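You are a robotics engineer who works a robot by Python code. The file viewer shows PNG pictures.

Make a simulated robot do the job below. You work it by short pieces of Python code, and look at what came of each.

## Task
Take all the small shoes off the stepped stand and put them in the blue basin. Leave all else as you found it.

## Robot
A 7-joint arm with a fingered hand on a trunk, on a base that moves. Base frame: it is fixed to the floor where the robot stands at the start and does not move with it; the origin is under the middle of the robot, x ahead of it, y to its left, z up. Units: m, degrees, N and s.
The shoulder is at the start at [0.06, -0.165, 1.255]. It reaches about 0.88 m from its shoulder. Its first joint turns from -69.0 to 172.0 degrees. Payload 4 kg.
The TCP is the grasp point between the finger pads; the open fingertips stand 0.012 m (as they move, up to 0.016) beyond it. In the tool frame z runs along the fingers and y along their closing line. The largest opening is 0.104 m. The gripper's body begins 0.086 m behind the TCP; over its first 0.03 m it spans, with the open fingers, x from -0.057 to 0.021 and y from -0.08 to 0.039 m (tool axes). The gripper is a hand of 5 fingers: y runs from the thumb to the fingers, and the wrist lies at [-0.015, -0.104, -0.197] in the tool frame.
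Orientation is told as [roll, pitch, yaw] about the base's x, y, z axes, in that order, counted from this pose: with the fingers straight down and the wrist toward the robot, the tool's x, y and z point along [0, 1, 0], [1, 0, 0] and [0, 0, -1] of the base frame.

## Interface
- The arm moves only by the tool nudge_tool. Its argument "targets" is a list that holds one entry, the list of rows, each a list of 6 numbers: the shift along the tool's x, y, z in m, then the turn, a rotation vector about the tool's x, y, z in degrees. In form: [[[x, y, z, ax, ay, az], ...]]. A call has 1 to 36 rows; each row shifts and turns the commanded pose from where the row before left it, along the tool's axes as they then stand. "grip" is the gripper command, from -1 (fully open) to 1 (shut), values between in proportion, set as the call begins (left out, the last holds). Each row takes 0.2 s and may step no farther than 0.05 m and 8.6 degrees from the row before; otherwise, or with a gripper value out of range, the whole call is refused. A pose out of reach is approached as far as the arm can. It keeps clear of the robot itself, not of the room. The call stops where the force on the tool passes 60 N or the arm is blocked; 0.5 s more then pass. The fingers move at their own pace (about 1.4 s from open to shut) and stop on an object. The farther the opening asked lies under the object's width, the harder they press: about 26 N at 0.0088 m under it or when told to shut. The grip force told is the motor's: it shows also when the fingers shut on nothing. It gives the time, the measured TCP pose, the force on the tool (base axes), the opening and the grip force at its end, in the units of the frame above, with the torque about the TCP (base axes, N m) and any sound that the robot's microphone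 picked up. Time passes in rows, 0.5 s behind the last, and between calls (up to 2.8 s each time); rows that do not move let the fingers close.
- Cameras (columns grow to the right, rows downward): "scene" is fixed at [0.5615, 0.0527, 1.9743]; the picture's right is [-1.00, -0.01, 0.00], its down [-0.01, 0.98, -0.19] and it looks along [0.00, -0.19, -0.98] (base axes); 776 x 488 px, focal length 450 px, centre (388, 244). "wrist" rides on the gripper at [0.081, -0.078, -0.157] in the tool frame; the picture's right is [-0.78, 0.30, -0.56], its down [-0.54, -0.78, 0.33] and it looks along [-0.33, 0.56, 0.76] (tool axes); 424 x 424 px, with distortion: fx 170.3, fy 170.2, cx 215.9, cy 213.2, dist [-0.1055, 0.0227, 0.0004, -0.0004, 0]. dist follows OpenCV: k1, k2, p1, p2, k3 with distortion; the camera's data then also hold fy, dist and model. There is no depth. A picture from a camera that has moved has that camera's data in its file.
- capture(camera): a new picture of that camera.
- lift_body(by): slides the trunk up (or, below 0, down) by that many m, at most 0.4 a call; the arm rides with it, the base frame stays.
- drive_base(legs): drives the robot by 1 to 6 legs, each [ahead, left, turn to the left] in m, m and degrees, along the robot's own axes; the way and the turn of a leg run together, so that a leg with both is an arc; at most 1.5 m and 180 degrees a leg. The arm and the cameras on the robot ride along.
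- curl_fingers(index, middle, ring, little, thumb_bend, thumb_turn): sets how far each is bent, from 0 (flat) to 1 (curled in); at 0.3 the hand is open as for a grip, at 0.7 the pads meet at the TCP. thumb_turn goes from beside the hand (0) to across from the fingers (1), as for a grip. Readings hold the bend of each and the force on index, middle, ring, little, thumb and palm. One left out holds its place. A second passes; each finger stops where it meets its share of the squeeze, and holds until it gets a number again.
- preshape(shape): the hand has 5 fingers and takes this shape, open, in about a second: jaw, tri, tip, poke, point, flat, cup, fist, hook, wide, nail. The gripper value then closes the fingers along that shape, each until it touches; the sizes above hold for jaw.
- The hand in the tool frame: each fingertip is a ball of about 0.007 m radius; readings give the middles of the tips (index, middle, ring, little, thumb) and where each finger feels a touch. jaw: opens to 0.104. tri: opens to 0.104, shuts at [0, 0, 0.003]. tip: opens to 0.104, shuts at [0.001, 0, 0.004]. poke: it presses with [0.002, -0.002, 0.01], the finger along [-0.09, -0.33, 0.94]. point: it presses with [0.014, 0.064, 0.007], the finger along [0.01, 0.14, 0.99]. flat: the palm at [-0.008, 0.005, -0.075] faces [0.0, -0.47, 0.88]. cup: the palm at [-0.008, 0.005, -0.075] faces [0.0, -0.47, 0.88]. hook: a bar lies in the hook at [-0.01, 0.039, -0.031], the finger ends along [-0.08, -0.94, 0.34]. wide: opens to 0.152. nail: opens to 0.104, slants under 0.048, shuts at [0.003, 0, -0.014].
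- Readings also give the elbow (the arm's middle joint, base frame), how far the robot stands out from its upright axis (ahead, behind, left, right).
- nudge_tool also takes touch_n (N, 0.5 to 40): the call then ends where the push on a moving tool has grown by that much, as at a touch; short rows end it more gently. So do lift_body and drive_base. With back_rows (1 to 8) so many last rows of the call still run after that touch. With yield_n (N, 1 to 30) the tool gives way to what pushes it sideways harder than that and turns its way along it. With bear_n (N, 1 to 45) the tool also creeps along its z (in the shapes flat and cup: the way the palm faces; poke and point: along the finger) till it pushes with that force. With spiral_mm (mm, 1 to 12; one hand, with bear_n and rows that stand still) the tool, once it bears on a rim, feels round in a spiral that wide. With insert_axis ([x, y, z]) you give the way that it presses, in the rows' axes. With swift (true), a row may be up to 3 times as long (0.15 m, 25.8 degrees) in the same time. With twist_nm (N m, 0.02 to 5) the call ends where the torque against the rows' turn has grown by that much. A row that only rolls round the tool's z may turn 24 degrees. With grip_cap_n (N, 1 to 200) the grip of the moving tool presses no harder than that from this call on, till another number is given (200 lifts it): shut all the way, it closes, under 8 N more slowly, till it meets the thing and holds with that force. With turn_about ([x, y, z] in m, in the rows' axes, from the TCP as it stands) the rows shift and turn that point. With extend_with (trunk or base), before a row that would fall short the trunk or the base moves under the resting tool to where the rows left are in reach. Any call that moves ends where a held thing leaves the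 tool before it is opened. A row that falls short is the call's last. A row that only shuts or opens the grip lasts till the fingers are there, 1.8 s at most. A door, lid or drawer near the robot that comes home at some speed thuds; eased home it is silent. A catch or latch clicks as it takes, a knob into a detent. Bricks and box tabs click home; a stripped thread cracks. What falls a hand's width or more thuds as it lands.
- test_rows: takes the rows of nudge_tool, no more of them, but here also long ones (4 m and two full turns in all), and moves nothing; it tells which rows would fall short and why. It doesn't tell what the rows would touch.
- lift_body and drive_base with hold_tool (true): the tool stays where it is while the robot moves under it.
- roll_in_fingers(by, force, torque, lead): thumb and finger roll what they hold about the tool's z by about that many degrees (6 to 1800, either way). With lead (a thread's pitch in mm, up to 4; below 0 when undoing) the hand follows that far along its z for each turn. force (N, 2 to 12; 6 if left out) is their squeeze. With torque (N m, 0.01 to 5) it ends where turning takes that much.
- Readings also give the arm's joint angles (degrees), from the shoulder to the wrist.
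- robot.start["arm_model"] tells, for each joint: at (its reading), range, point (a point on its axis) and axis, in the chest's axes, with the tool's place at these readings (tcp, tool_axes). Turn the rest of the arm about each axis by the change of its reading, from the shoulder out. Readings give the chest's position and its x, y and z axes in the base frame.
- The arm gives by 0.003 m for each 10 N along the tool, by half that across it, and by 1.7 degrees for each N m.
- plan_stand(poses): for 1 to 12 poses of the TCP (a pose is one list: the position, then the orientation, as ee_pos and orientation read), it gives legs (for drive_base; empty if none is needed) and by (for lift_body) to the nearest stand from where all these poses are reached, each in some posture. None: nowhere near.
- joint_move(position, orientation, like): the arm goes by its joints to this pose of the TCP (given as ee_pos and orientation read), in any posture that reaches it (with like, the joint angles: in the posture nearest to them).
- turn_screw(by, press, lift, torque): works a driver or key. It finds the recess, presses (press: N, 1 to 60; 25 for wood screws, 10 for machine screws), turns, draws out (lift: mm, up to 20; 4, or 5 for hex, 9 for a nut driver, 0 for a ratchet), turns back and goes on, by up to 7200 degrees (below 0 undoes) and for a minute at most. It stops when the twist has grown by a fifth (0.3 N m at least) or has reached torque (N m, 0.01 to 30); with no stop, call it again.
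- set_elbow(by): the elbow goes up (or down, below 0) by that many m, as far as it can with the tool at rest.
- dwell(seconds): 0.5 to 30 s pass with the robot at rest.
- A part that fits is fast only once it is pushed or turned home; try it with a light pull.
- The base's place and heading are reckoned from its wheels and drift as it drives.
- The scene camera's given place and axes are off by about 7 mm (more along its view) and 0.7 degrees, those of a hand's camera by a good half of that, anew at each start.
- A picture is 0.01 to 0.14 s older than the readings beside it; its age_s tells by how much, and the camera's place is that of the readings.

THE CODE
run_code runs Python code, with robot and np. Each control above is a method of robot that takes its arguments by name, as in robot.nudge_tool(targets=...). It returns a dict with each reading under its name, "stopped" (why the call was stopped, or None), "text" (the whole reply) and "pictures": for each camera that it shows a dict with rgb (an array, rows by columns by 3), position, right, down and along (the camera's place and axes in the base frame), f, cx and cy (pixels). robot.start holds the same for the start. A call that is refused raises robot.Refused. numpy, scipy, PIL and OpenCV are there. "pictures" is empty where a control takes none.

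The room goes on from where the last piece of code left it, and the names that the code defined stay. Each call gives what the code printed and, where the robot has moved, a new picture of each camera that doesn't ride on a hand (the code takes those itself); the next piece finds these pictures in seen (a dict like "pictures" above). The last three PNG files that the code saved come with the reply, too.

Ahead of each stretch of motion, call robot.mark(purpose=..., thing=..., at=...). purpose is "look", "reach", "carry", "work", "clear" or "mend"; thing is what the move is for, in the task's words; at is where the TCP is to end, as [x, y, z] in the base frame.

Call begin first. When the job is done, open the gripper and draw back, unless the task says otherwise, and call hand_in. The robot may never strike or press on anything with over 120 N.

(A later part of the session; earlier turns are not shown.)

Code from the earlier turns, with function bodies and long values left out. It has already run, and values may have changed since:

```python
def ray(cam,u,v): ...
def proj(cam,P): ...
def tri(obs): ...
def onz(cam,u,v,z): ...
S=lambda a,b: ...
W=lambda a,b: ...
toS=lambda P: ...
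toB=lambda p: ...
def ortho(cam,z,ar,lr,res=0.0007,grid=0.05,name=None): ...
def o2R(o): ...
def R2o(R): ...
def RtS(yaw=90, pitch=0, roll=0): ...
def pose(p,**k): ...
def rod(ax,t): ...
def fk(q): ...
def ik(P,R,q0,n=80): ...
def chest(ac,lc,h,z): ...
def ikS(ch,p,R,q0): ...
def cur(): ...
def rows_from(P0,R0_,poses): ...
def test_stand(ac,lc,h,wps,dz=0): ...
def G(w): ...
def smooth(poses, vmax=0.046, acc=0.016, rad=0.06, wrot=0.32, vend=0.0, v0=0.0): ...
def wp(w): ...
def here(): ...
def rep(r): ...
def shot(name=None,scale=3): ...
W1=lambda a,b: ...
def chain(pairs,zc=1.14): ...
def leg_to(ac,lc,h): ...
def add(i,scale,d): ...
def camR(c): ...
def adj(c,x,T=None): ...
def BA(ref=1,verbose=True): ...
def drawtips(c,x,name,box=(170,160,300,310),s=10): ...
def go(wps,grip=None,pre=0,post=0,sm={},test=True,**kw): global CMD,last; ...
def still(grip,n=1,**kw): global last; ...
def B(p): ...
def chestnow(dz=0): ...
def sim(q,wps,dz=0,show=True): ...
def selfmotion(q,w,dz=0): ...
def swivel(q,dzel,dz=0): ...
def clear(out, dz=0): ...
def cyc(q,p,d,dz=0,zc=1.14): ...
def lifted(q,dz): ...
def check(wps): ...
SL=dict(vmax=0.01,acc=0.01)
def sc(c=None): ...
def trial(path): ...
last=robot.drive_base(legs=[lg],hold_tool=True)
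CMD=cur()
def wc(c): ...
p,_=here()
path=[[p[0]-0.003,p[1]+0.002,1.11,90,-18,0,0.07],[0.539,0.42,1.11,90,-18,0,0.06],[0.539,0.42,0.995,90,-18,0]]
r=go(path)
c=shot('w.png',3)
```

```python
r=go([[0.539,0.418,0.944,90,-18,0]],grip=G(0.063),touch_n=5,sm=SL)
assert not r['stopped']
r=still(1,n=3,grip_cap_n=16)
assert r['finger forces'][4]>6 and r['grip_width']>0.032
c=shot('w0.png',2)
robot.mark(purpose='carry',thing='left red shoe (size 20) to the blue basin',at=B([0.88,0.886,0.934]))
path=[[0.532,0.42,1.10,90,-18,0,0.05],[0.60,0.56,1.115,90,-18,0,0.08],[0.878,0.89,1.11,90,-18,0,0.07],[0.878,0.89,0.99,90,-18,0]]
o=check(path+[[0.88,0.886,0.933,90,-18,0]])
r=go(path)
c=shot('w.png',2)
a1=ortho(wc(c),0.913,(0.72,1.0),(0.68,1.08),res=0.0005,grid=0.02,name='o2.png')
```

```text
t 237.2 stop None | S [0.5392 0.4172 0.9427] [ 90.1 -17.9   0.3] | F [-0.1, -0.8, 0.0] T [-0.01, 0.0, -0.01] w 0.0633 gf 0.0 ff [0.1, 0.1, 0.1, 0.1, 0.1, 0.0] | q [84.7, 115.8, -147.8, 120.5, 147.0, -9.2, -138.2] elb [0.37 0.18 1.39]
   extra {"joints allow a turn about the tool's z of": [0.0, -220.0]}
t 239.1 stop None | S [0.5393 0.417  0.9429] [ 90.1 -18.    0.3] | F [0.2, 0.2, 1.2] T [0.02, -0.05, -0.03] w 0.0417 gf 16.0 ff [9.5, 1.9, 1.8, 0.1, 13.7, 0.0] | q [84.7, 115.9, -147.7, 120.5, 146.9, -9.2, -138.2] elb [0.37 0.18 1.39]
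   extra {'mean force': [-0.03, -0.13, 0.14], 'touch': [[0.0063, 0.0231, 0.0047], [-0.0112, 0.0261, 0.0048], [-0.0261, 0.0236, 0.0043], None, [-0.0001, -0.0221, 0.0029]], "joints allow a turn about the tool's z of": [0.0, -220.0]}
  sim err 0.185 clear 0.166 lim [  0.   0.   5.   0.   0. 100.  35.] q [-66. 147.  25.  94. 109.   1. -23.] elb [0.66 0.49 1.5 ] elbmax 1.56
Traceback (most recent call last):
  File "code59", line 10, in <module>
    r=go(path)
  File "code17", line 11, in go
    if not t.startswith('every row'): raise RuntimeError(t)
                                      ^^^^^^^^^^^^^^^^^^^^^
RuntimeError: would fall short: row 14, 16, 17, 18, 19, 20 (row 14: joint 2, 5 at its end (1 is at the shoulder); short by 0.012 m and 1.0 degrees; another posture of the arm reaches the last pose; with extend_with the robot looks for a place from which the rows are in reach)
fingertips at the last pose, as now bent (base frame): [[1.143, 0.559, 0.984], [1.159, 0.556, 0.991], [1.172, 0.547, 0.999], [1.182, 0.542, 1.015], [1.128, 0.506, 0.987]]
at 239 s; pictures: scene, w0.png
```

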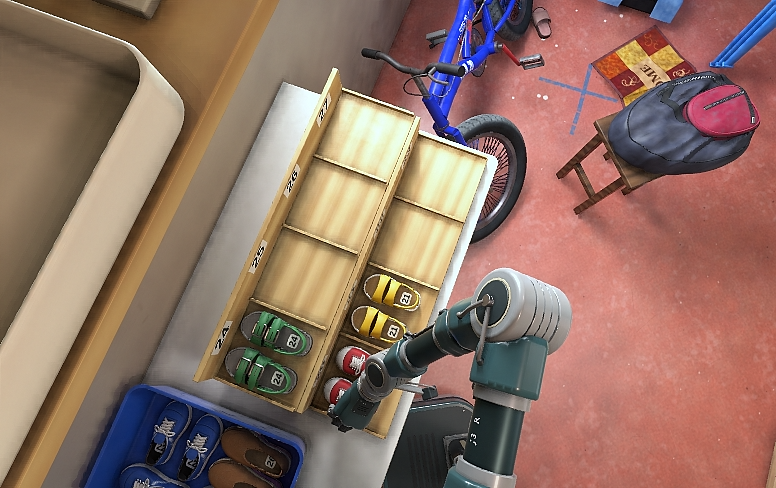

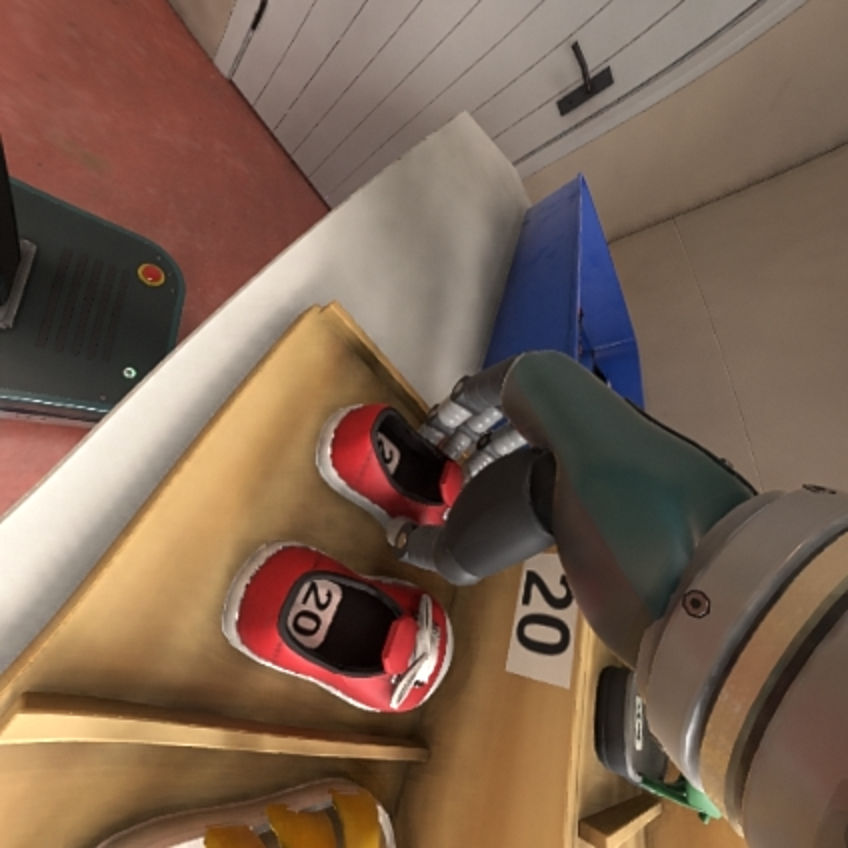

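```python
def trial2(path):
    ps=smooth([CMD]+[wp(w) for w in path])
    print('     real:',robot.test_rows(targets=[rows_from(*CMD,ps)])['text'].split('\n')[0][:110])
E=[[0.878,0.89,1.08,90,-18,0,0.06],[0.878,0.89,0.99,90,-18,0]]
cands={'low':[[0.532,0.42,1.05,90,-18,0,0.06],[0.56,0.55,1.065,90,-18,0,0.06]]+E,
'low2':[[0.532,0.43,1.04,90,-10,0,0.06],[0.56,0.55,1.06,90,0,0,0.06],[0.7,0.68,1.075,90,-5,0,0.1]]+E,
'high':[[0.532,0.42,1.125,90,-18,0,0.04],[0.68,0.48,1.135,90,-10,0,0.08]]+E,
'high0':[[0.532,0.42,1.125,90,-8,0,0.04],[0.68,0.5,1.135,90,0,0,0.08]]+E,
'back':[[0.532,0.42,1.11,90,-18,0,0.06],[0.878,0.89,1.11,90,-18,0,0.07],E[1]]}
for k,pth in cands.items():
    print(k);check(pth);trial2(pth)
```

```text
low
  sim err 0.144 clear 0.166 lim [ 0.  0.  5.  0.  0. 95. 35.] q [-66. 147.  28.  92. 164.   0. -77.] elb [0.66 0.5  1.5 ] elbmax 1.53
     real: would fall short: row 14, 15, 16, 17, 18, 19 (row 14: joint 2, 5 at its end (1 is at the shoulder); short by 0
low2
  sim err 0.144 clear 0.163 lim [  0.   0.   6.   8.   0. 104.  37.] q [-66. 147.  28.  92. 164.   0. -77.] elb [0.66 0.5  1.5 ] elbmax 1.52
     real: every row is in reach
high
  sim err 0.144 clear 0.166 lim [ 0.  0.  5.  4.  0. 92. 35.] q [-66. 147.  28.  92. 164.   0. -77.] elb [0.66 0.5  1.5 ] elbmax 1.55
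     real: every row is in reach
high0
  sim err 0.144 clear 0.163 lim [ 0.  0.  6.  8.  0. 76. 36.] q [-66. 147.  28.  92. 164.   0. -77.] elb [0.66 0.5  1.5 ] elbmax 1.56
     real: every row is in reach
back
  sim err 0.144 clear 0.166 lim [ 0.  0.  5.  2.  0. 99. 35.] q [-66. 147.  28.  92. 164.   0. -77.] elb [0.66 0.5  1.5 ] elbmax 1.56
     real: would fall short: row 16, 17, 18, 19, 20 (row 16: joint 1, 2 at its end (1 is at the shoulder); short by 0.038
at 239 s; pictures: scene
```

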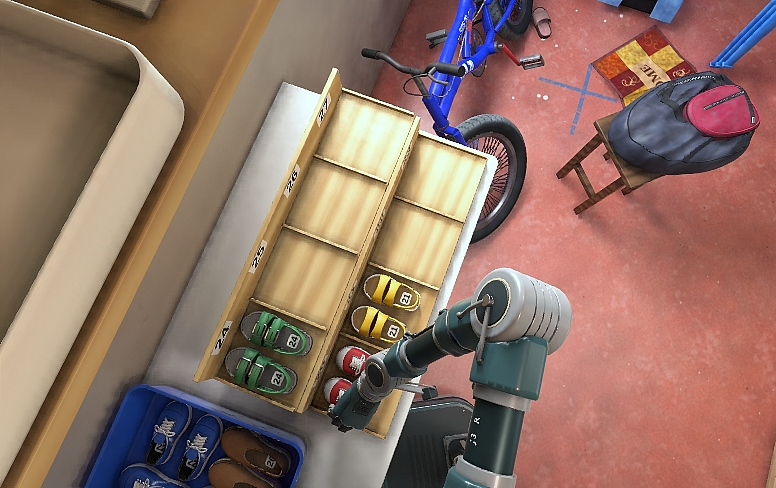

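```python
q0=np.array(last['joint angles'])
q,o=sim(q0,cands['low2'],show=False)
for x in o: print(x[0].round(0),x[2].round(2))
import itertools
res=[]
for z1,l1,a2,l2,p1,p2,yw in itertools.product((1.04,1.06),(0.42,0.47),(0.52,0.56),(0.56,0.64),(-18,-5),(-18,0),(90,75)):
    pth=[[0.53,l1,z1,90,p1,0,0.06],[a2,l2,1.06,yw,p2,0,0.06]]+E
    q,o=sim(q0,pth,show=False)
    if max(x[1] for x in o)<0.002 and q[1]<80: res.append((round(min(x[0][0] for x in o)),z1,l1,a2,l2,p1,p2,yw))
print(sorted(res)[::-1][:12],len(res))
for d in (-0.02,-0.04,-0.06):
    q,o=sim(swivel(q0,d),cands['low2'],show=False);print(d,swivel(q0,d).round(0),q.round(0),min(x[0][0] for x in o))
```

```text
[  78.  115. -141.  123.  147.   -9. -135.] [0.38 0.18 1.41]
[  63.  116. -126.  127.  147.  -11. -130.] [0.39 0.18 1.45]
[  44.  116. -104.  133.  146.  -11. -117.] [0.41 0.2  1.49]
[  23.  113.  -80.  136.  143.   -8. -102.] [0.46 0.22 1.51]
[ -4. 112. -50. 136. 139.  -5. -86.] [0.51 0.25 1.51]
[-24. 115. -25. 134. 140.  -3. -78.] [0.56 0.28 1.52]
[-36. 119.  -9. 130. 143.  -3. -73.] [0.58 0.31 1.52]
[-44. 123.   2. 125. 146.  -3. -71.] [0.61 0.34 1.52]
[-51. 128.  10. 119. 148.  -4. -68.] [0.62 0.37 1.52]
[-56. 132.  17. 113. 150.  -4. -67.] [0.64 0.4  1.52]
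[-60. 137.  22. 106. 151.  -5. -65.] [0.65 0.43 1.51]
[-64. 142.  26.  99. 152.  -6. -64.] [0.66 0.46 1.5 ]
[-66. 147.  28.  93. 161.  -7. -70.] [0.66 0.5  1.5 ]
[-66. 147.  31.  90. 145.  -8. -56.] [0.66 0.5  1.5 ]
[-66. 147.  32.  89. 136.  -7. -48.] [0.66 0.5  1.5 ]
[-66. 147.  30.  90. 140.  -3. -53.] [0.66 0.5  1.5 ]
[-66. 147.  28.  92. 164.  -1. -77.] [0.66 0.5  1.5 ]
[-66. 147.  28.  92. 164.   0. -77.] [0.66 0.5  1.5 ]
[] 0
-0.02 [  85.  116. -148.  121.  147.   -9. -138.] [-66. 147.  28.  92. 164.   0. -77.] -66.0
-0.04 [  85.  116. -148.  121.  147.   -9. -138.] [-66. 147.  28.  92. 164.   0. -77.] -66.0
-0.06 [  85.  116. -148.  121.  147.   -9. -138.] [-66. 147.  28.  92. 164.   0. -77.] -66.0
at 239 s; pictures: none, as the robot has not moved
```

```python
rng=np.random.default_rng(0);res=[]
import time;t0=time.time()
while time.time()-t0<40:
    z1=rng.uniform(1.03,1.06);l1=rng.uniform(0.42,0.5);a1=rng.uniform(0.5,0.535);y1=rng.uniform(80,115);p1=rng.uniform(-25,5);r1=rng.uniform(-15,15)
    a2=rng.uniform(0.52,0.62);l2=rng.uniform(0.56,0.66);y2=rng.uniform(70,125);p2=rng.uniform(-30,5);r2=rng.uniform(-20,20)
    pth=[[a1,l1,z1,y1,p1,r1,0.06],[a2,l2,1.06,y2,p2,r2,0.06]]+E
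    q,o=sim(q0,pth,show=False)
    if max(x[1] for x in o)<0.002 and q[1]<80: res.append((round(min(x[0][0] for x in o)),np.round([a1,l1,z1,y1,p1,r1,a2,l2,y2,p2,r2],2)))
res.sort(key=lambda t:-t[0]);print(len(res))
for x in res[:12]: print(x)
```

```text
22
(61, array([  0.52,   0.43,   1.05, 113.54,  -3.5 ,  14.42,   0.58,   0.66, 116.04,  -2.76,  15.54]))
(44, array([  0.53,   0.44,   1.04,  86.99,  -8.15,   2.92,   0.61,   0.61, 115.64, -11.66,  18.25]))
(43, array([ 0.5 ,  0.44,  1.05, 80.58, -0.6 , 12.38,  0.58,  0.63, 99.9 ,  2.73, 12.63]))
(39, array([  0.52,   0.45,   1.05, 108.84,  -4.58,  10.11,   0.6 ,   0.63, 120.21,  -1.2 , -12.84]))
(35, array([  0.52,   0.43,   1.06,  93.83,  -1.3 ,  -1.05,   0.59,   0.62, 123.8 , -15.31,  19.51]))
(34, array([  0.52,   0.47,   1.05,  93.43,   4.92,  14.43,   0.59,   0.63, 107.86, -16.39, -14.6 ]))
(34, array([  0.51,   0.46,   1.05,  94.45,  -0.46,   3.8 ,   0.62,   0.6 , 100.39,  -9.21,  13.93]))
(32, array([  0.51,   0.49,   1.06, 114.29,   4.22,   0.11,   0.6 ,   0.65,  96.19,   0.23,   8.06]))
(28, array([  0.51,   0.49,   1.05,  97.78,  -7.17,   6.67,   0.53,   0.59, 110.19, -10.11,  16.  ]))
(25, array([  0.51,   0.47,   1.06, 100.15,  -8.1 ,  13.1 ,   0.56,   0.58, 118.23,   1.32, -18.07]))
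(21, array([  0.52,   0.5 ,   1.05,  87.88,  -8.29,   8.15,   0.59,   0.59, 106.04,   2.73,   7.39]))
(20, array([  0.52,   0.5 ,   1.06, 106.52, -10.08,   0.88,   0.6 ,   0.6 , 110.4 ,  -5.11,  17.28]))
at 239 s; pictures: none, as the robot has not moved
```

```python
ext=[[0.88,0.886,0.933,90,-18,0,0.0],[0.88,0.886,1.06,90,-18,0,0.0],[0.68,0.98,1.06,90,0,0]]
for k in ('low','low2','high','high0'):
    print(k);trial2(cands[k]+ext)
for p2 in (-12,-6,0):
    pth=[[0.532,0.43,1.045,90,(p2-18)/2,0,0.06],[0.56,0.55,1.06,90,p2,0,0.06]]+E
    print(p2);trial2(pth+ext)
```

```text
low
     real: would fall short: row 14, 15, 16, 17, 18, 19 (row 14: joint 2, 5 at its end (1 is at the shoulder); short by 0
low2
     real: every row is in reach
high
     real: every row is in reach
high0
     real: every row is in reach
-12
     real: would fall short: row 13, 14, 15, 16, 17, 18 (row 13: joint 1, 2, 5 at its end (1 is at the shoulder); short b
-6
     real: would fall short: row 14, 15, 16, 17, 18 (row 14: joint 1, 2 at its end (1 is at the shoulder); short by 0.046
0
     real: every row is in reach
at 239 s; pictures: scene
```

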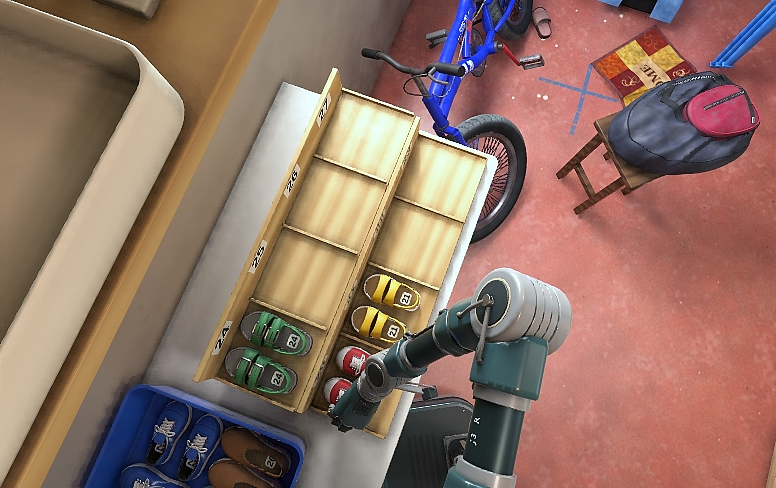

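```python
p1=[[0.532,0.43,1.05,90,-6,0,0.06],[0.57,0.56,1.075,90,0,0,0.06]]
trial2(p1+E+ext)
robot.mark(purpose='carry',thing='left red shoe (size 20) to the blue basin',at=B([0.88,0.886,0.934]))
r=go(p1)
rest=[[0.878,0.89,1.085,90,-18,0,0.06],[0.878,0.89,0.99,90,-18,0]]
o=check(rest);trial2(rest)
c=shot('w.png',2)
```

```text
real: every row is in reach
t 241.6 stop None | S [0.5689 0.5608 1.0739] [89.7 -0.   0.1] | F [-0.2, 0.6, -0.6] T [0.0, -0.01, 0.0] w 0.0407 gf 15.2 ff [9.9, 1.7, 1.1, 0.0, 12.4, 0.0] | q [16.4, 104.0, -55.1, 137.0, 96.5, -20.5, -37.9] elb [0.5  0.22 1.46]
   extra {'touch': [[0.0058, 0.0236, 0.005], [-0.0112, 0.026, 0.0052], [-0.0245, 0.0247, 0.0071], None, [-0.0006, -0.0218, 0.0024]], "joints allow a turn about the tool's z of": [0.0, -200.0]}
  sim err 0.0 clear 0.151 lim [ 82.  45.  95.   8.  71.  53. 122.] q [ 52.  22. -50.  56.  63. -49. -50.] elb [0.63 0.55 1.21] elbmax 1.45
     real: every row is in reach
at 242 s; pictures: scene, w.png
```

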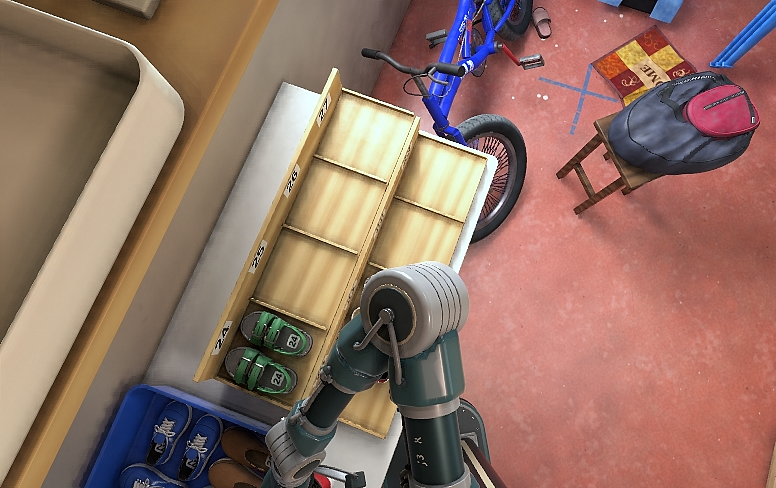

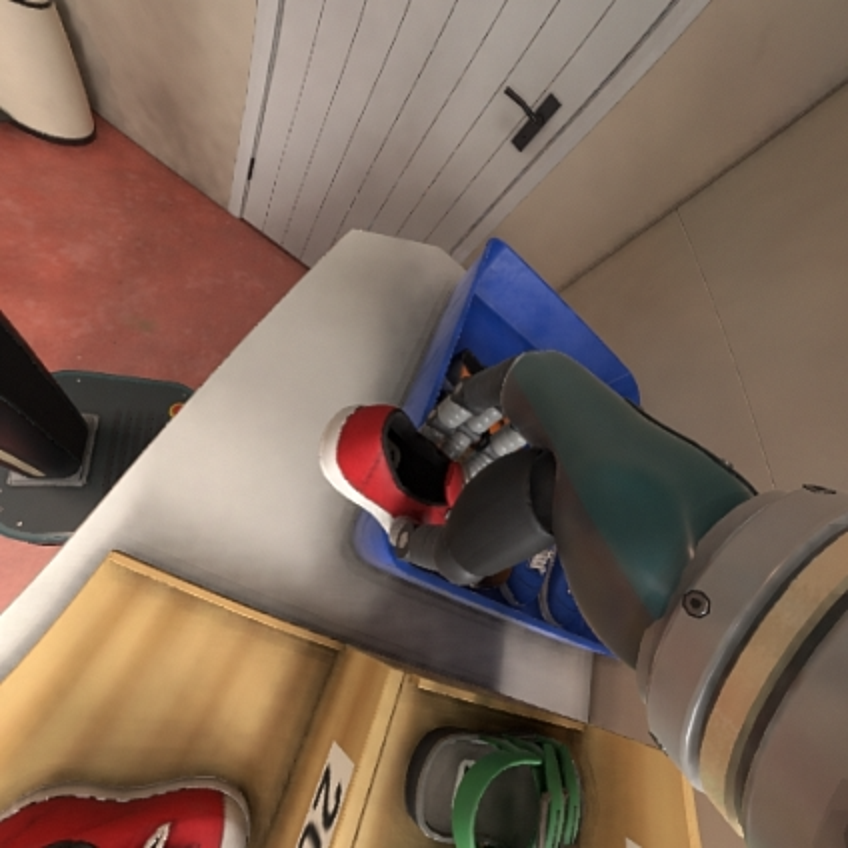

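```python
r=go(rest)
c=shot('w.png',2)
a1=ortho(wc(c),0.913,(0.72,1.0),(0.68,1.08),res=0.0005,grid=0.02,name='o2.png')
```

```text
t 245.5 stop None | S [0.8789 0.8904 0.9863] [ 90.1 -17.7   0.1] | F [0.0, -0.2, -1.5] T [0.01, 0.04, 0.02] w 0.0407 gf 16.0 ff [10.6, 1.7, 1.0, 0.0, 12.8, 0.0] | q [52.2, 21.7, -50.4, 55.8, 62.7, -48.5, -49.7] elb [0.62 0.55 1.21]
   extra {'touch': [[0.0049, 0.0227, 0.0042], [-0.011, 0.0253, 0.005], [-0.0229, 0.0236, 0.0071], None, [0.0006, -0.0213, 0.0042]], "joints allow a turn about the tool's z of": [140.0, -30.0]}
at 245 s; pictures: scene, w.png, o2.png
```

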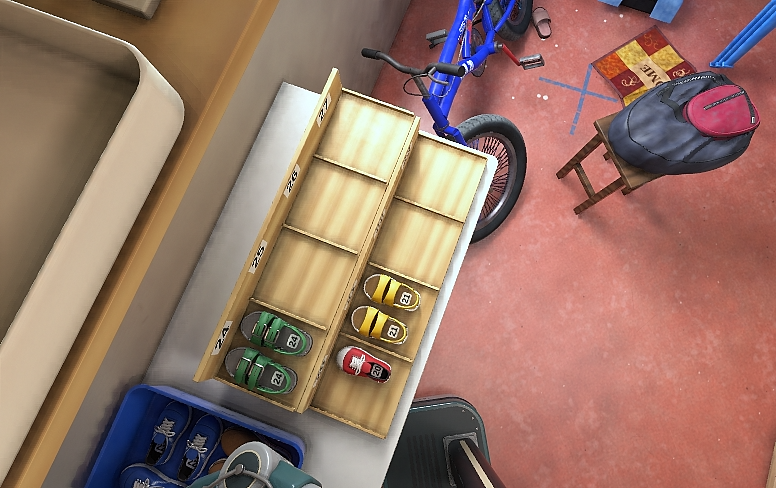

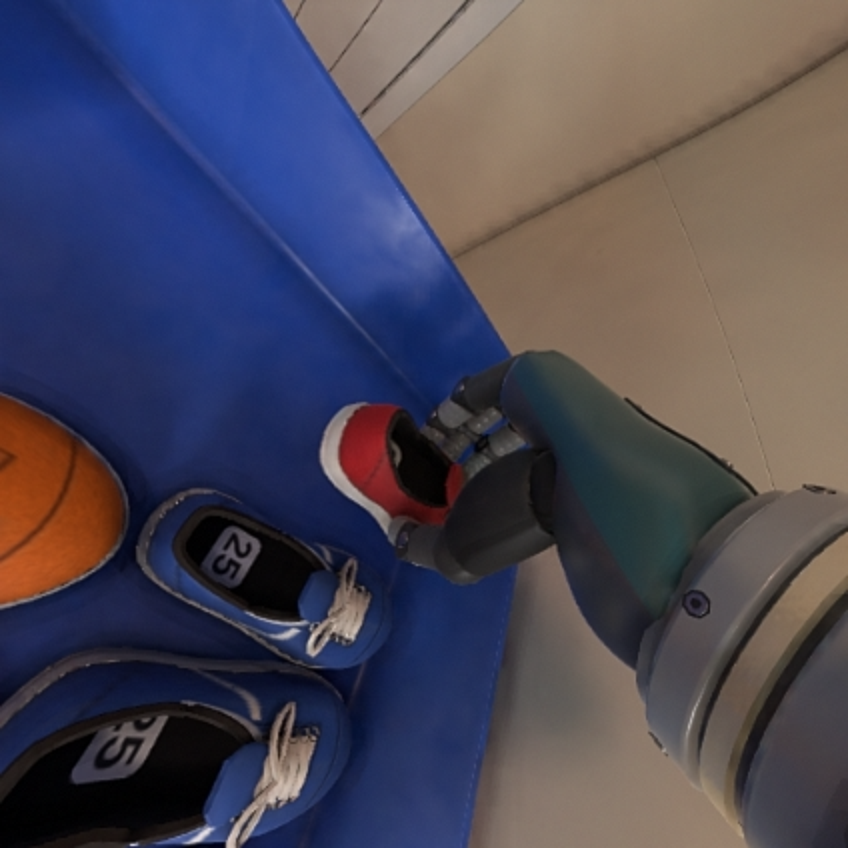

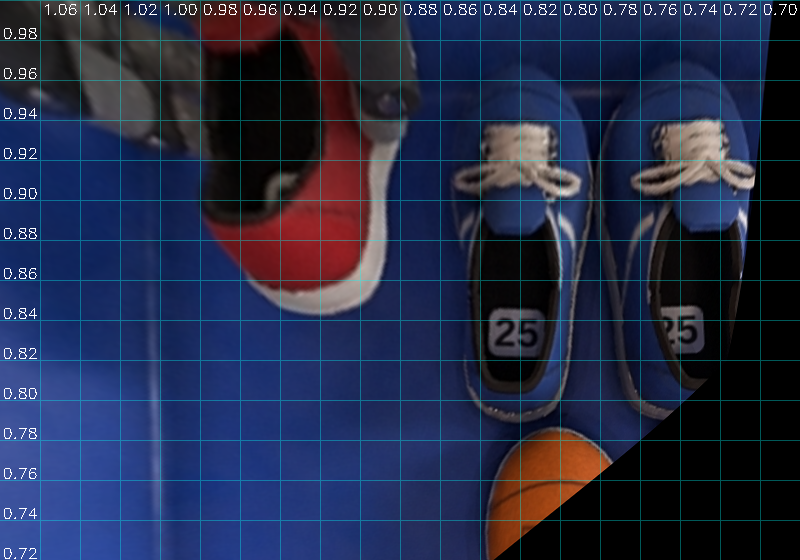

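```python
r=go([[0.881,0.888,0.925,90,-18,0]],touch_n=4,sm=SL)
c=shot('w0.png',2)
p,_=here()
assert p[2]<0.945
robot.mark(purpose='clear',thing='left red shoe (size 20)',at=B([p[0],p[1],1.02]))
r=still(G(0.056))
robot.mark(purpose='reach',thing='right red shoe (size 20)',at=B([0.541,0.339,0.944]))
path=[[p[0]-0.003,p[1]+0.002,1.09,90,-18,0,0.07],[0.55,0.50,1.09,90,-18,0,0.08],[0.541,0.339,1.06,90,-18,0,0.05],[0.541,0.339,0.99,90,-18,0]]
o=check(path+[[0.541,0.339,0.945,90,-18,0]])
r=go(path)
c=shot('w.png',3)
a1=ortho(wc(c),0.927,(0.43,0.63),(0.1,0.4),res=0.0004,grid=0.02,name='o2.png')
```

```text
t 248.8 stop stopped in row 7: the force on the tool changed by as much as was asked; the commanded pose now lies on the row's line, as far along as the tool got | S [0.883  0.888  0.9302] [ 90.2 -17.9   0.4] | F [-0.5, -0.1, 0.4] T [0.02, -0.02, -0.03] w 0.04 gf 16.4 ff [9.9, 2.2, 2.6, 0.0, 14.0, 0.0] | q [50.4, 17.0, -48.9, 44.0, 66.2, -42.4, -60.3] elb [0.61 0.57 1.2 ]
   extra {'touch': [[0.0046, 0.023, 0.0049], [-0.0099, 0.025, 0.004], [-0.0241, 0.0231, 0.0044], None, [-0.0014, -0.0233, 0.004]], "joints allow a turn about the tool's z of": [130.0, -20.0], 'stopped in row 7': "the force on the tool changed by as much as was asked; the commanded pose now lies on the row's line, as far along as the tool got"}
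t 250.3 stop None | S [0.8827 0.8877 0.9303] [ 90.1 -17.8   0.1] | F [0.0, 1.7, 0.2] T [-0.01, 0.0, 0.02] w 0.0572 gf 0.1 ff [0.2, 0.0, 0.1, 0.1, 1.0, 0.1] | q [50.4, 17.1, -49.0, 44.3, 66.0, -42.6, -59.9] elb [0.61 0.57 1.2 ]
   extra {'mean force': [-0.13, 0.58, 0.57], 'touch': [None, None, None, None, [-0.0003, -0.0492, -0.0063]], "joints allow a turn about the tool's z of": [130.0, -20.0]}
  sim err 0.0 clear 0.153 lim [ 76.  20.  16.   0.  99.  54. 115.] q [  55.  110. -131.  110.   25.   26.  -12.] elb [0.42 0.19 1.45] elbmax 1.55
Traceback (most recent call last):
  File "code66", line 11, in <module>
    r=go(path)
  File "code17", line 11, in go
    if not t.startswith('every row'): raise RuntimeError(t)
                                      ^^^^^^^^^^^^^^^^^^^^^
RuntimeError: would fall short: row 14, 15 (row 14: joint 4 at its end (1 is at the shoulder); short by 0.012 m and 0.0 degrees; another posture of the arm reaches the last pose; with extend_with the robot looks for a place from which the rows are in reach)
fingertips at the last pose, as now bent (base frame): [[0.634, 0.17, 0.985], [0.649, 0.165, 0.991], [0.662, 0.16, 0.999], [0.674, 0.159, 1.016], [0.613, 0.1, 0.989]]
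at 250 s; pictures: scene, w0.png
```

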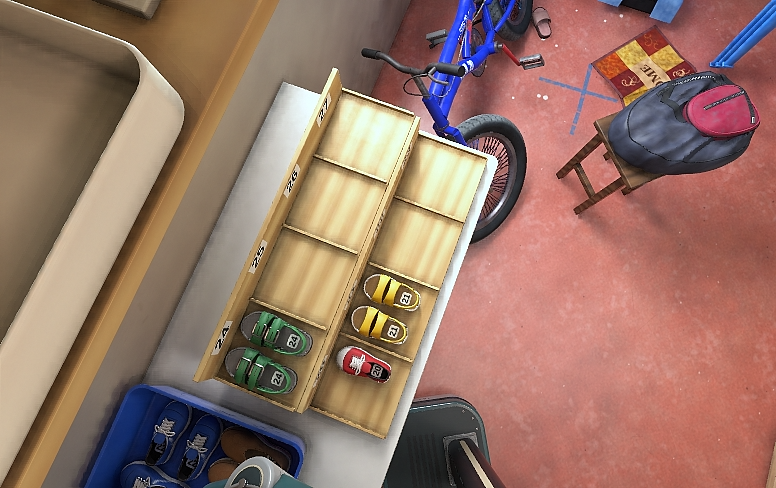

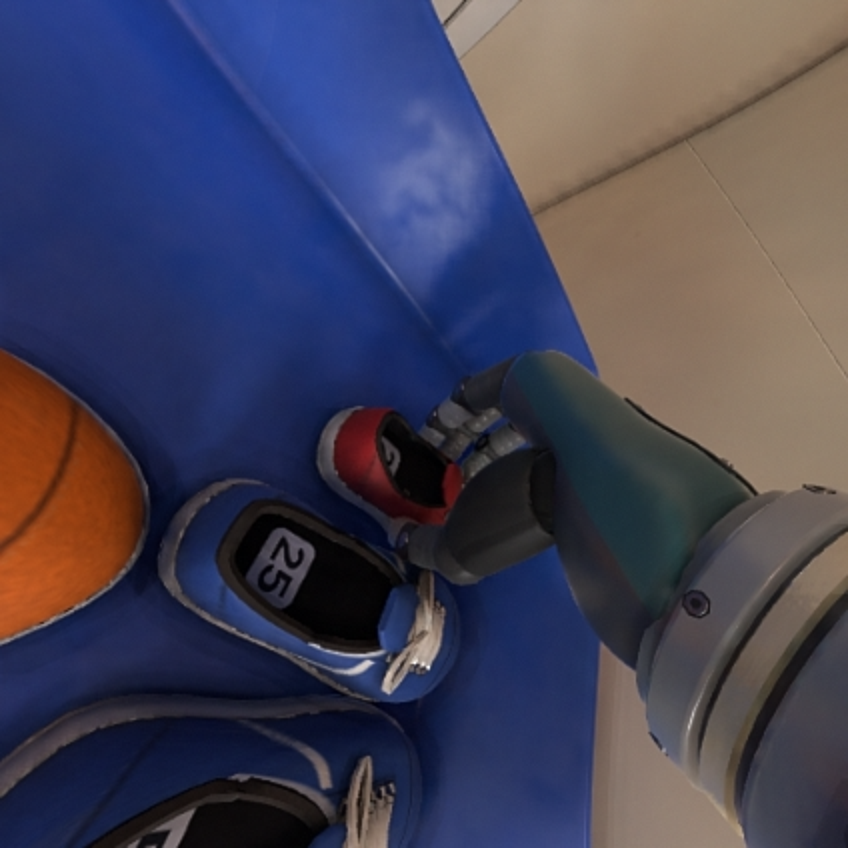

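```python
for am,lm,pm,pk in [(0.70,0.48,-18,-18),(0.70,0.48,0,-18),(0.72,0.42,0,-18),(0.70,0.48,0,-12)]:
    path=[[p[0]-0.003,p[1]+0.002,1.11,90,-18,0,0.07],[am,lm,1.125,90,pm,0,0.1],[0.541,0.339,1.115,90,(pm+pk)/2,0,0.05],[0.541,0.339,0.99,90,pk,0]]
    back=[[0.541,0.339,0.944,90,pk,0,0.0],[0.535,0.339,1.13,90,(pm+pk)/2,0,0.05],[am,lm,1.14,90,pm,0,0.1],[0.878,0.955,1.10,90,pk,0,0.06],[0.88,0.955,0.93,90,pk,0]]
    print(am,lm,pm,pk);check(path);check(path+back);trial2(path);trial(path+back)
```

```text
0.7 0.48 -18 -18
  sim err 0.0 clear 0.165 lim [81.  9. 16. 16. 17. 52. 33.] q [  76.  128. -131.  115.  146.  -29. -139.] elb [0.31 0.18 1.43] elbmax 1.52
  sim err 0.224 clear 0.159 lim [ 0.  0.  7. 15. 15. 52. 30.] q [-66. 147.  31.  92. 139.  -5. -51.] elb [0.67 0.5  1.5 ] elbmax 1.54
     real: every row is in reach
   every row is in reach
0.7 0.48 0 -18
  sim err 0.0 clear 0.166 lim [77. 15. 18. 20.  5. 49. 22.] q [  69.  125. -129.  115.  159.  -26. -150.] elb [0.33 0.19 1.45] elbmax 1.55
  sim err 0.224 clear 0.159 lim [ 0.  0.  8. 19.  3. 49. 18.] q [-66. 147.  31.  92. 139.  -5. -51.] elb [0.67 0.5  1.5 ] elbmax 1.57
     real: every row is in reach
   every row is in reach
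0.72 0.42 0 -18
  sim err 0.0 clear 0.166 lim [78. 16. 18. 22.  0. 49. 18.] q [  66.  124. -129.  115.  164.  -26. -154.] elb [0.34 0.19 1.46] elbmax 1.56
  sim err 0.224 clear 0.161 lim [ 0.  0. 11. 20.  0. 49. 17.] q [-66. 147.  31.  92. 139.  -5. -51.] elb [0.67 0.5  1.5 ] elbmax 1.57
     real: every row is in reach
   every row is in reach
0.7 0.48 0 -12
  sim err 0.0 clear 0.165 lim [77. 16. 23. 21.  3. 49. 27.] q [  61.  120. -124.  114.  161.  -28. -145.] elb [0.37 0.19 1.46] elbmax 1.55
  sim err 0.226 clear 0.143 lim [ 0.  0. 13. 20.  0. 49. 22.] q [-66. 147.  33.  95.  78.  -7.  12.] elb [0.67 0.5  1.5 ] elbmax 1.57
     real: every row is in reach
   would fall short: row 9 (row 9: the arm is stretched; short by 0.02 m and 0.0 degrees; the last pose is in reach with the trunk moved by -0.05 m; with extend_with the robot looks for a place from which the rows are in reach)
at 250 s; pictures: scene
```

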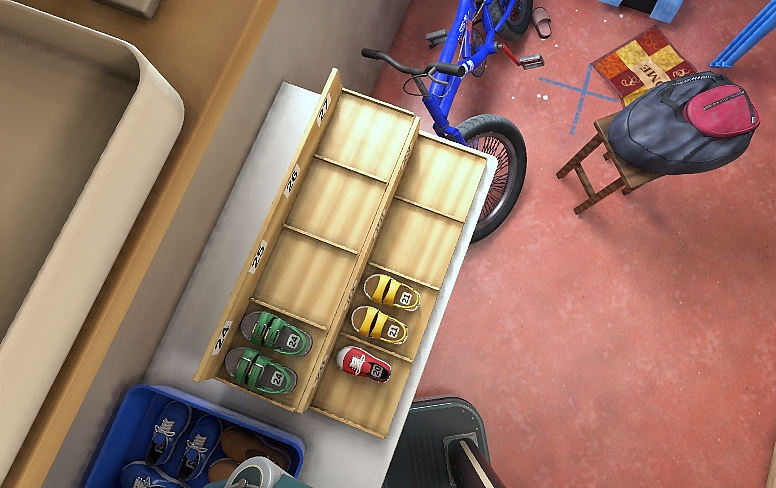

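```python
path=[[p[0]-0.003,p[1]+0.002,1.11,90,-18,0,0.07],[0.70,0.48,1.125,90,-18,0,0.1],[0.541,0.339,1.115,90,-20,0,0.05],[0.541,0.339,0.99,90,-20,0]]
r=go(path)
c=shot('w.png',3)
a1=ortho(wc(c),0.927,(0.43,0.63),(0.1,0.4),res=0.0004,grid=0.02,name='o2.png')
```

```text
t 255.9 stop None | S [0.5365 0.3417 0.991 ] [ 89.6 -20.1  -0. ] | F [0.4, 0.7, 0.5] T [-0.04, 0.03, 0.0] w 0.0577 gf 0.0 ff [0.0, 0.1, 0.0, 0.0, 0.0, 0.0] | q [80.4, 131.8, -133.6, 117.7, 138.4, -28.1, -134.6] elb [0.28 0.18 1.42]
   extra {"joints allow a turn about the tool's z of": [40.0, -200.0]}
at 256 s; pictures: scene, w.png, o2.png
```

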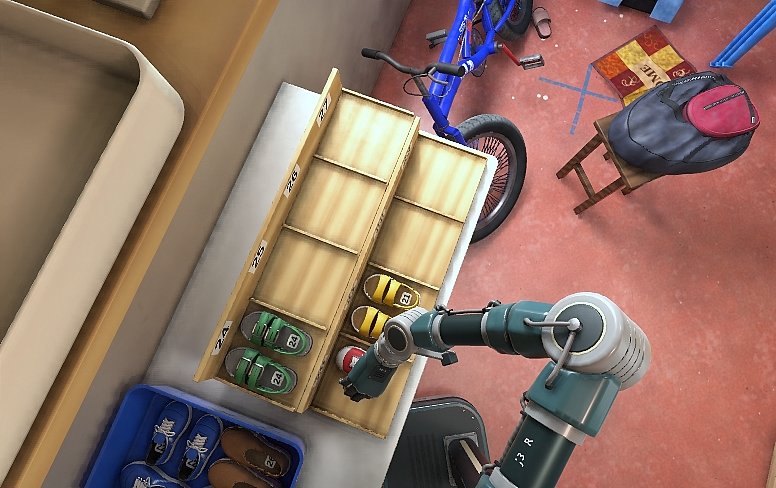

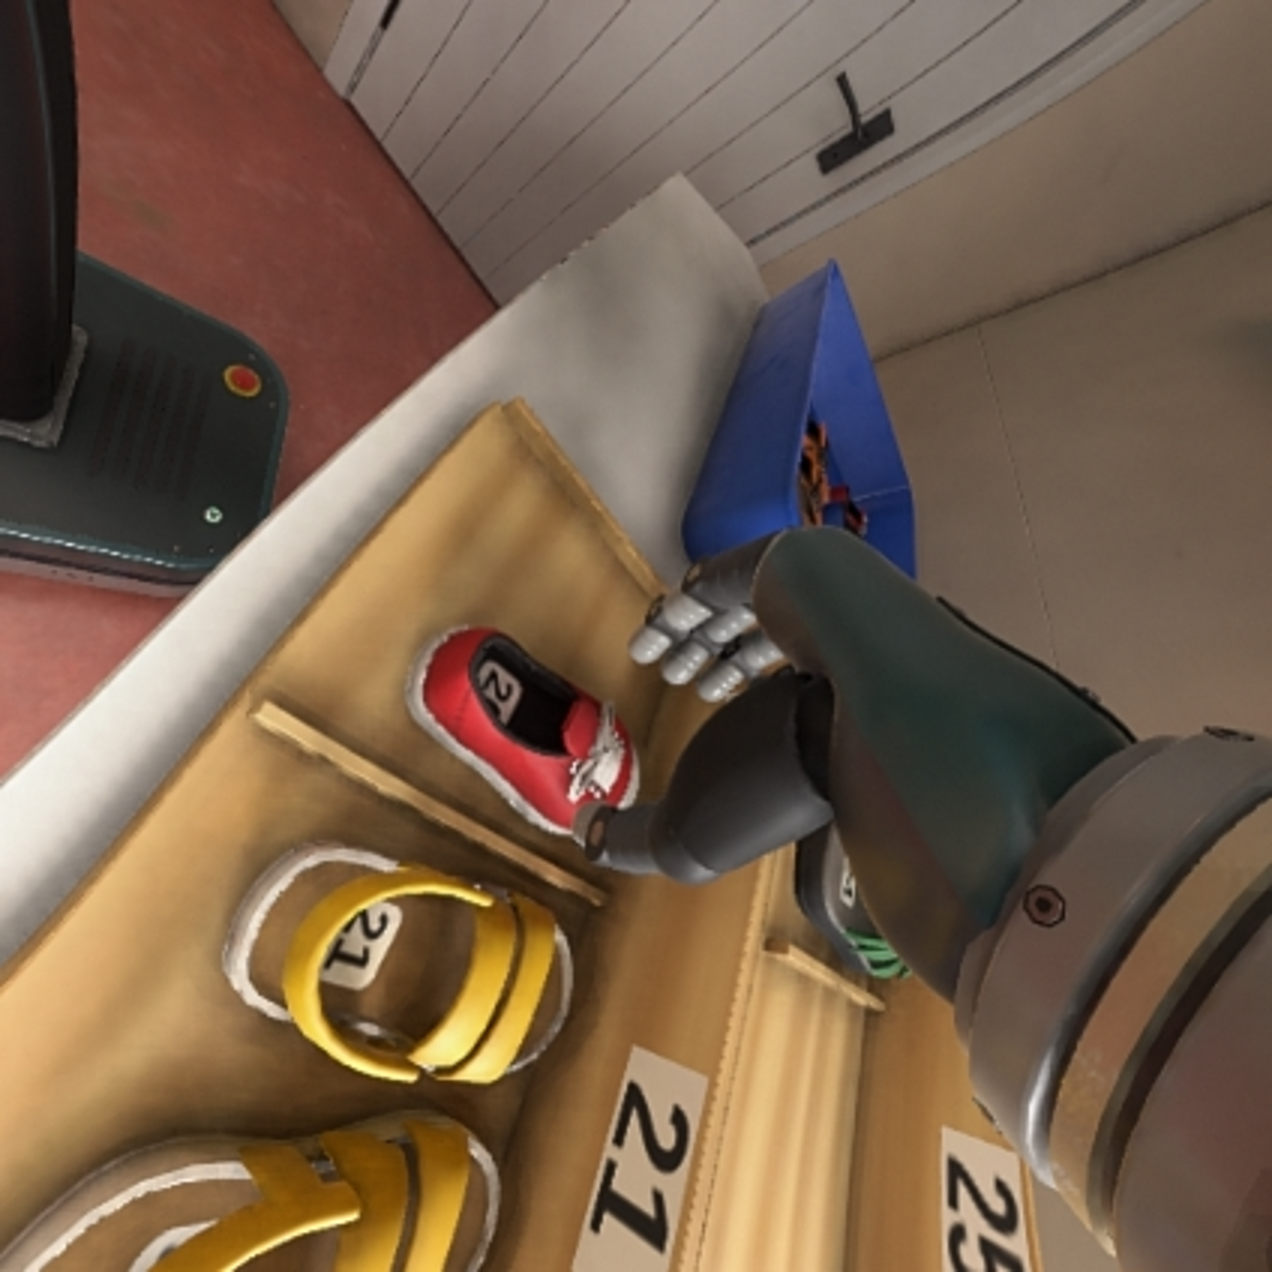

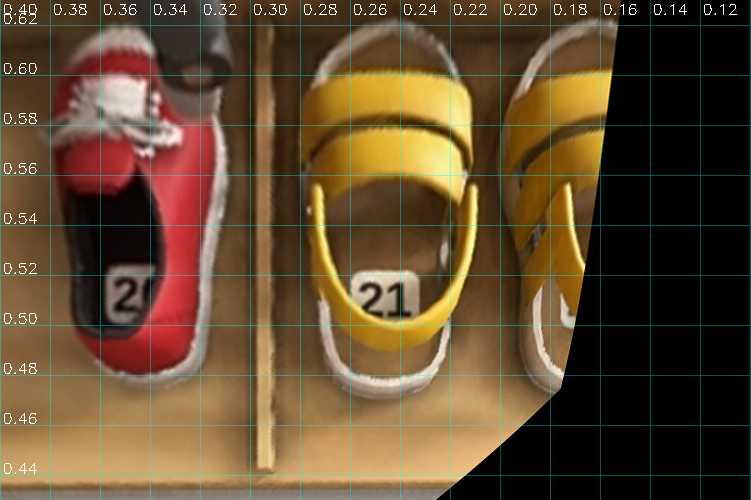

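```python
r=go([[0.541,0.340,0.944,90,-20,0]],grip=G(0.063),touch_n=5,sm=SL)
assert not r['stopped']
r=still(1,n=3,grip_cap_n=16)
assert r['finger forces'][4]>6 and r['grip_width']>0.032
c=shot('w0.png',2)
for pm in (-20,-10,0):
  for am,lm in ((0.70,0.48),(0.70,0.40)):
    back=[[0.535,0.34,1.135,90,(pm-20)/2,0,0.05],[am,lm,1.14,90,pm,0,0.1],[0.876,0.953,1.10,90,-20,0,0.06],[0.876,0.953,0.99,90,-20,0]]
    print(pm,am,lm);check(back);trial2(back+[[0.88,0.955,0.925,90,-20,0]])
```

```text
(resync [-0.0033  0.0041  0.001 ] )
t 258.4 stop None | S [0.5411 0.3407 0.9442] [ 90.3 -20.3  -0.2] | F [-0.2, 0.7, 0.7] T [-0.04, 0.04, -0.03] w 0.0639 gf 0.1 ff [0.1, 0.0, 0.0, 0.1, 0.0, 0.0] | q [88.5, 128.3, -143.0, 111.5, 139.5, -26.5, -138.9] elb [0.3  0.18 1.39]
   extra {"joints allow a turn about the tool's z of": [30.0, -220.0]}
t 260.2 stop None | S [0.541  0.3408 0.9445] [ 90.3 -20.3  -0.2] | F [0.2, 0.0, 0.0] T [0.01, -0.05, 0.03] w 0.041 gf 15.9 ff [9.3, 3.3, 1.7, 0.1, 13.6, 0.0] | q [88.5, 128.3, -143.0, 111.5, 139.5, -26.5, -138.9] elb [0.3  0.18 1.39]
   extra {'mean force': [-0.38, 0.2, 0.13], 'touch': [[0.0046, 0.0224, 0.0048], [-0.0106, 0.0245, 0.0065], [-0.024, 0.0236, 0.0065], None, [-0.0005, -0.0252, 0.0036]], "joints allow a turn about the tool's z of": [30.0, -220.0]}
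-20 0.7 0.48
  sim err 0.184 clear 0.171 lim [ 0.  0.  8. 13. 20. 76. 34.] q [-66. 147.  34.  96.  40.  -8.  45.] elb [0.66 0.49 1.5 ] elbmax 1.51
     real: every row is in reach
-20 0.7 0.4
  sim err 0.0 clear 0.155 lim [85.  5.  8. 16. 19. 52. 34.] q [ 57.  10. -49.  42.  59. -45. -52.] elb [0.61 0.62 1.22] elbmax 1.51
     real: every row is in reach
-10 0.7 0.48
  sim err 0.0 clear 0.156 lim [85.  7.  8. 16. 20. 50. 35.] q [ 57.  10. -50.  42.  59. -45. -52.] elb [0.61 0.62 1.22] elbmax 1.52
     real: every row is in reach
-10 0.7 0.4
  sim err 0.0 clear 0.17 lim [85.  7.  8. 17. 19. 55. 35.] q [ 59.  12. -56.  42.  64. -43. -51.] elb [0.62 0.61 1.23] elbmax 1.52
     real: every row is in reach
0 0.7 0.48
  sim err 0.0 clear 0.169 lim [85. 10.  8. 18. 20. 52. 35.] q [ 59.  12. -56.  42.  64. -43. -51.] elb [0.62 0.61 1.23] elbmax 1.52
     real: every row is in reach
0 0.7 0.4
  sim err 0.0 clear 0.169 lim [86. 10.  8. 19. 19. 56. 35.] q [ 60.  13. -60.  42.  67. -42. -50.] elb [0.62 0.61 1.24] elbmax 1.52
     real: every row is in reach
at 260 s; pictures: scene, w0.png
```

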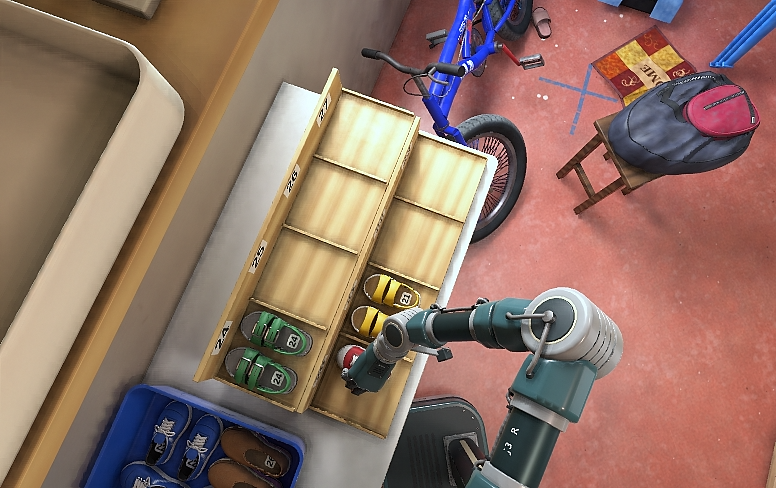

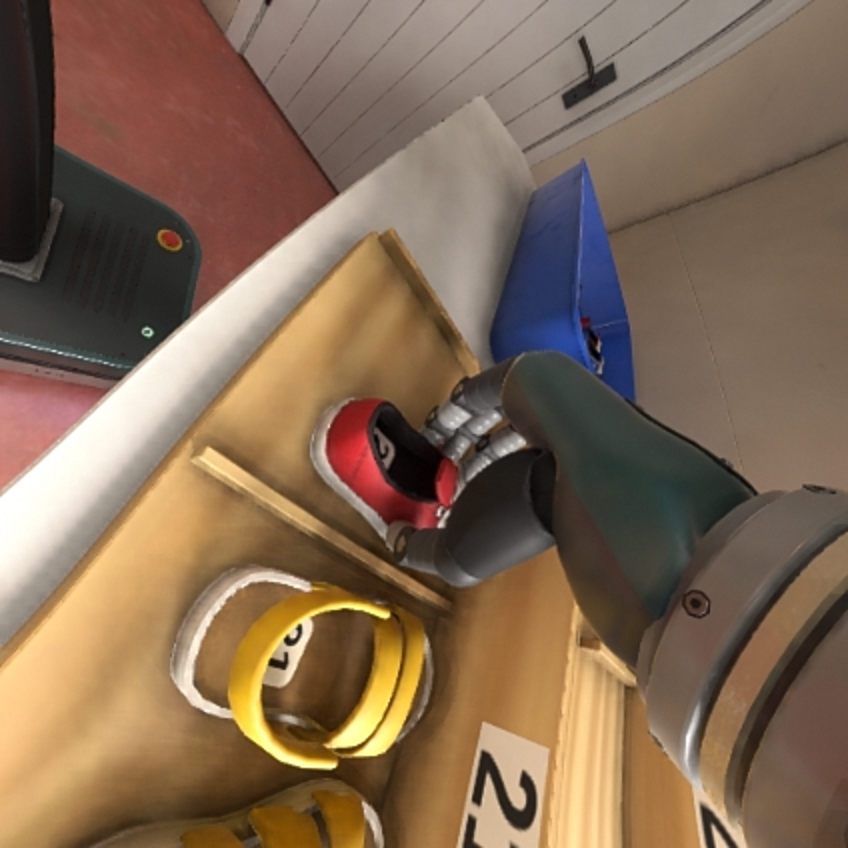

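```python
robot.mark(purpose='carry',thing='right red shoe (size 20) to the blue basin',at=B([0.88,0.954,0.931]))
back=[[0.535,0.34,1.14,90,-15,0,0.05],[0.70,0.42,1.145,90,-10,0,0.1],[0.876,0.952,1.11,90,-20,0,0.06],[0.876,0.952,1.0,90,-20,0]]
check(back)
r=go(back)
c=shot('w.png',2)
a1=ortho(wc(c),0.913,(0.72,1.0),(0.68,1.08),res=0.0005,grid=0.02,name='o2.png')
```

```text
sim err 0.0 clear 0.17 lim [85.  7.  8. 17. 19. 52. 35.] q [ 58.  12. -53.  44.  61. -45. -50.] elb [0.62 0.61 1.23] elbmax 1.52
t 265.6 stop None | S [0.8774 0.9523 0.9997] [ 90.2 -20.1  -0.1] | F [0.3, 0.0, -2.0] T [0.0, -0.02, 0.02] w 0.0398 gf 15.6 ff [10.8, 2.1, 0.5, 0.0, 12.8, 0.1] | q [58.2, 13.2, -55.6, 45.7, 61.2, -44.6, -47.9] elb [0.62 0.61 1.23]
   extra {'touch': [[0.0049, 0.0225, 0.0046], [-0.0109, 0.0241, 0.0046], [-0.0235, 0.021, 0.0064], None, [-0.0001, -0.0241, 0.0037]], "joints allow a turn about the tool's z of": [120.0, -20.0]}
at 266 s; pictures: scene, w.png, o2.png
```

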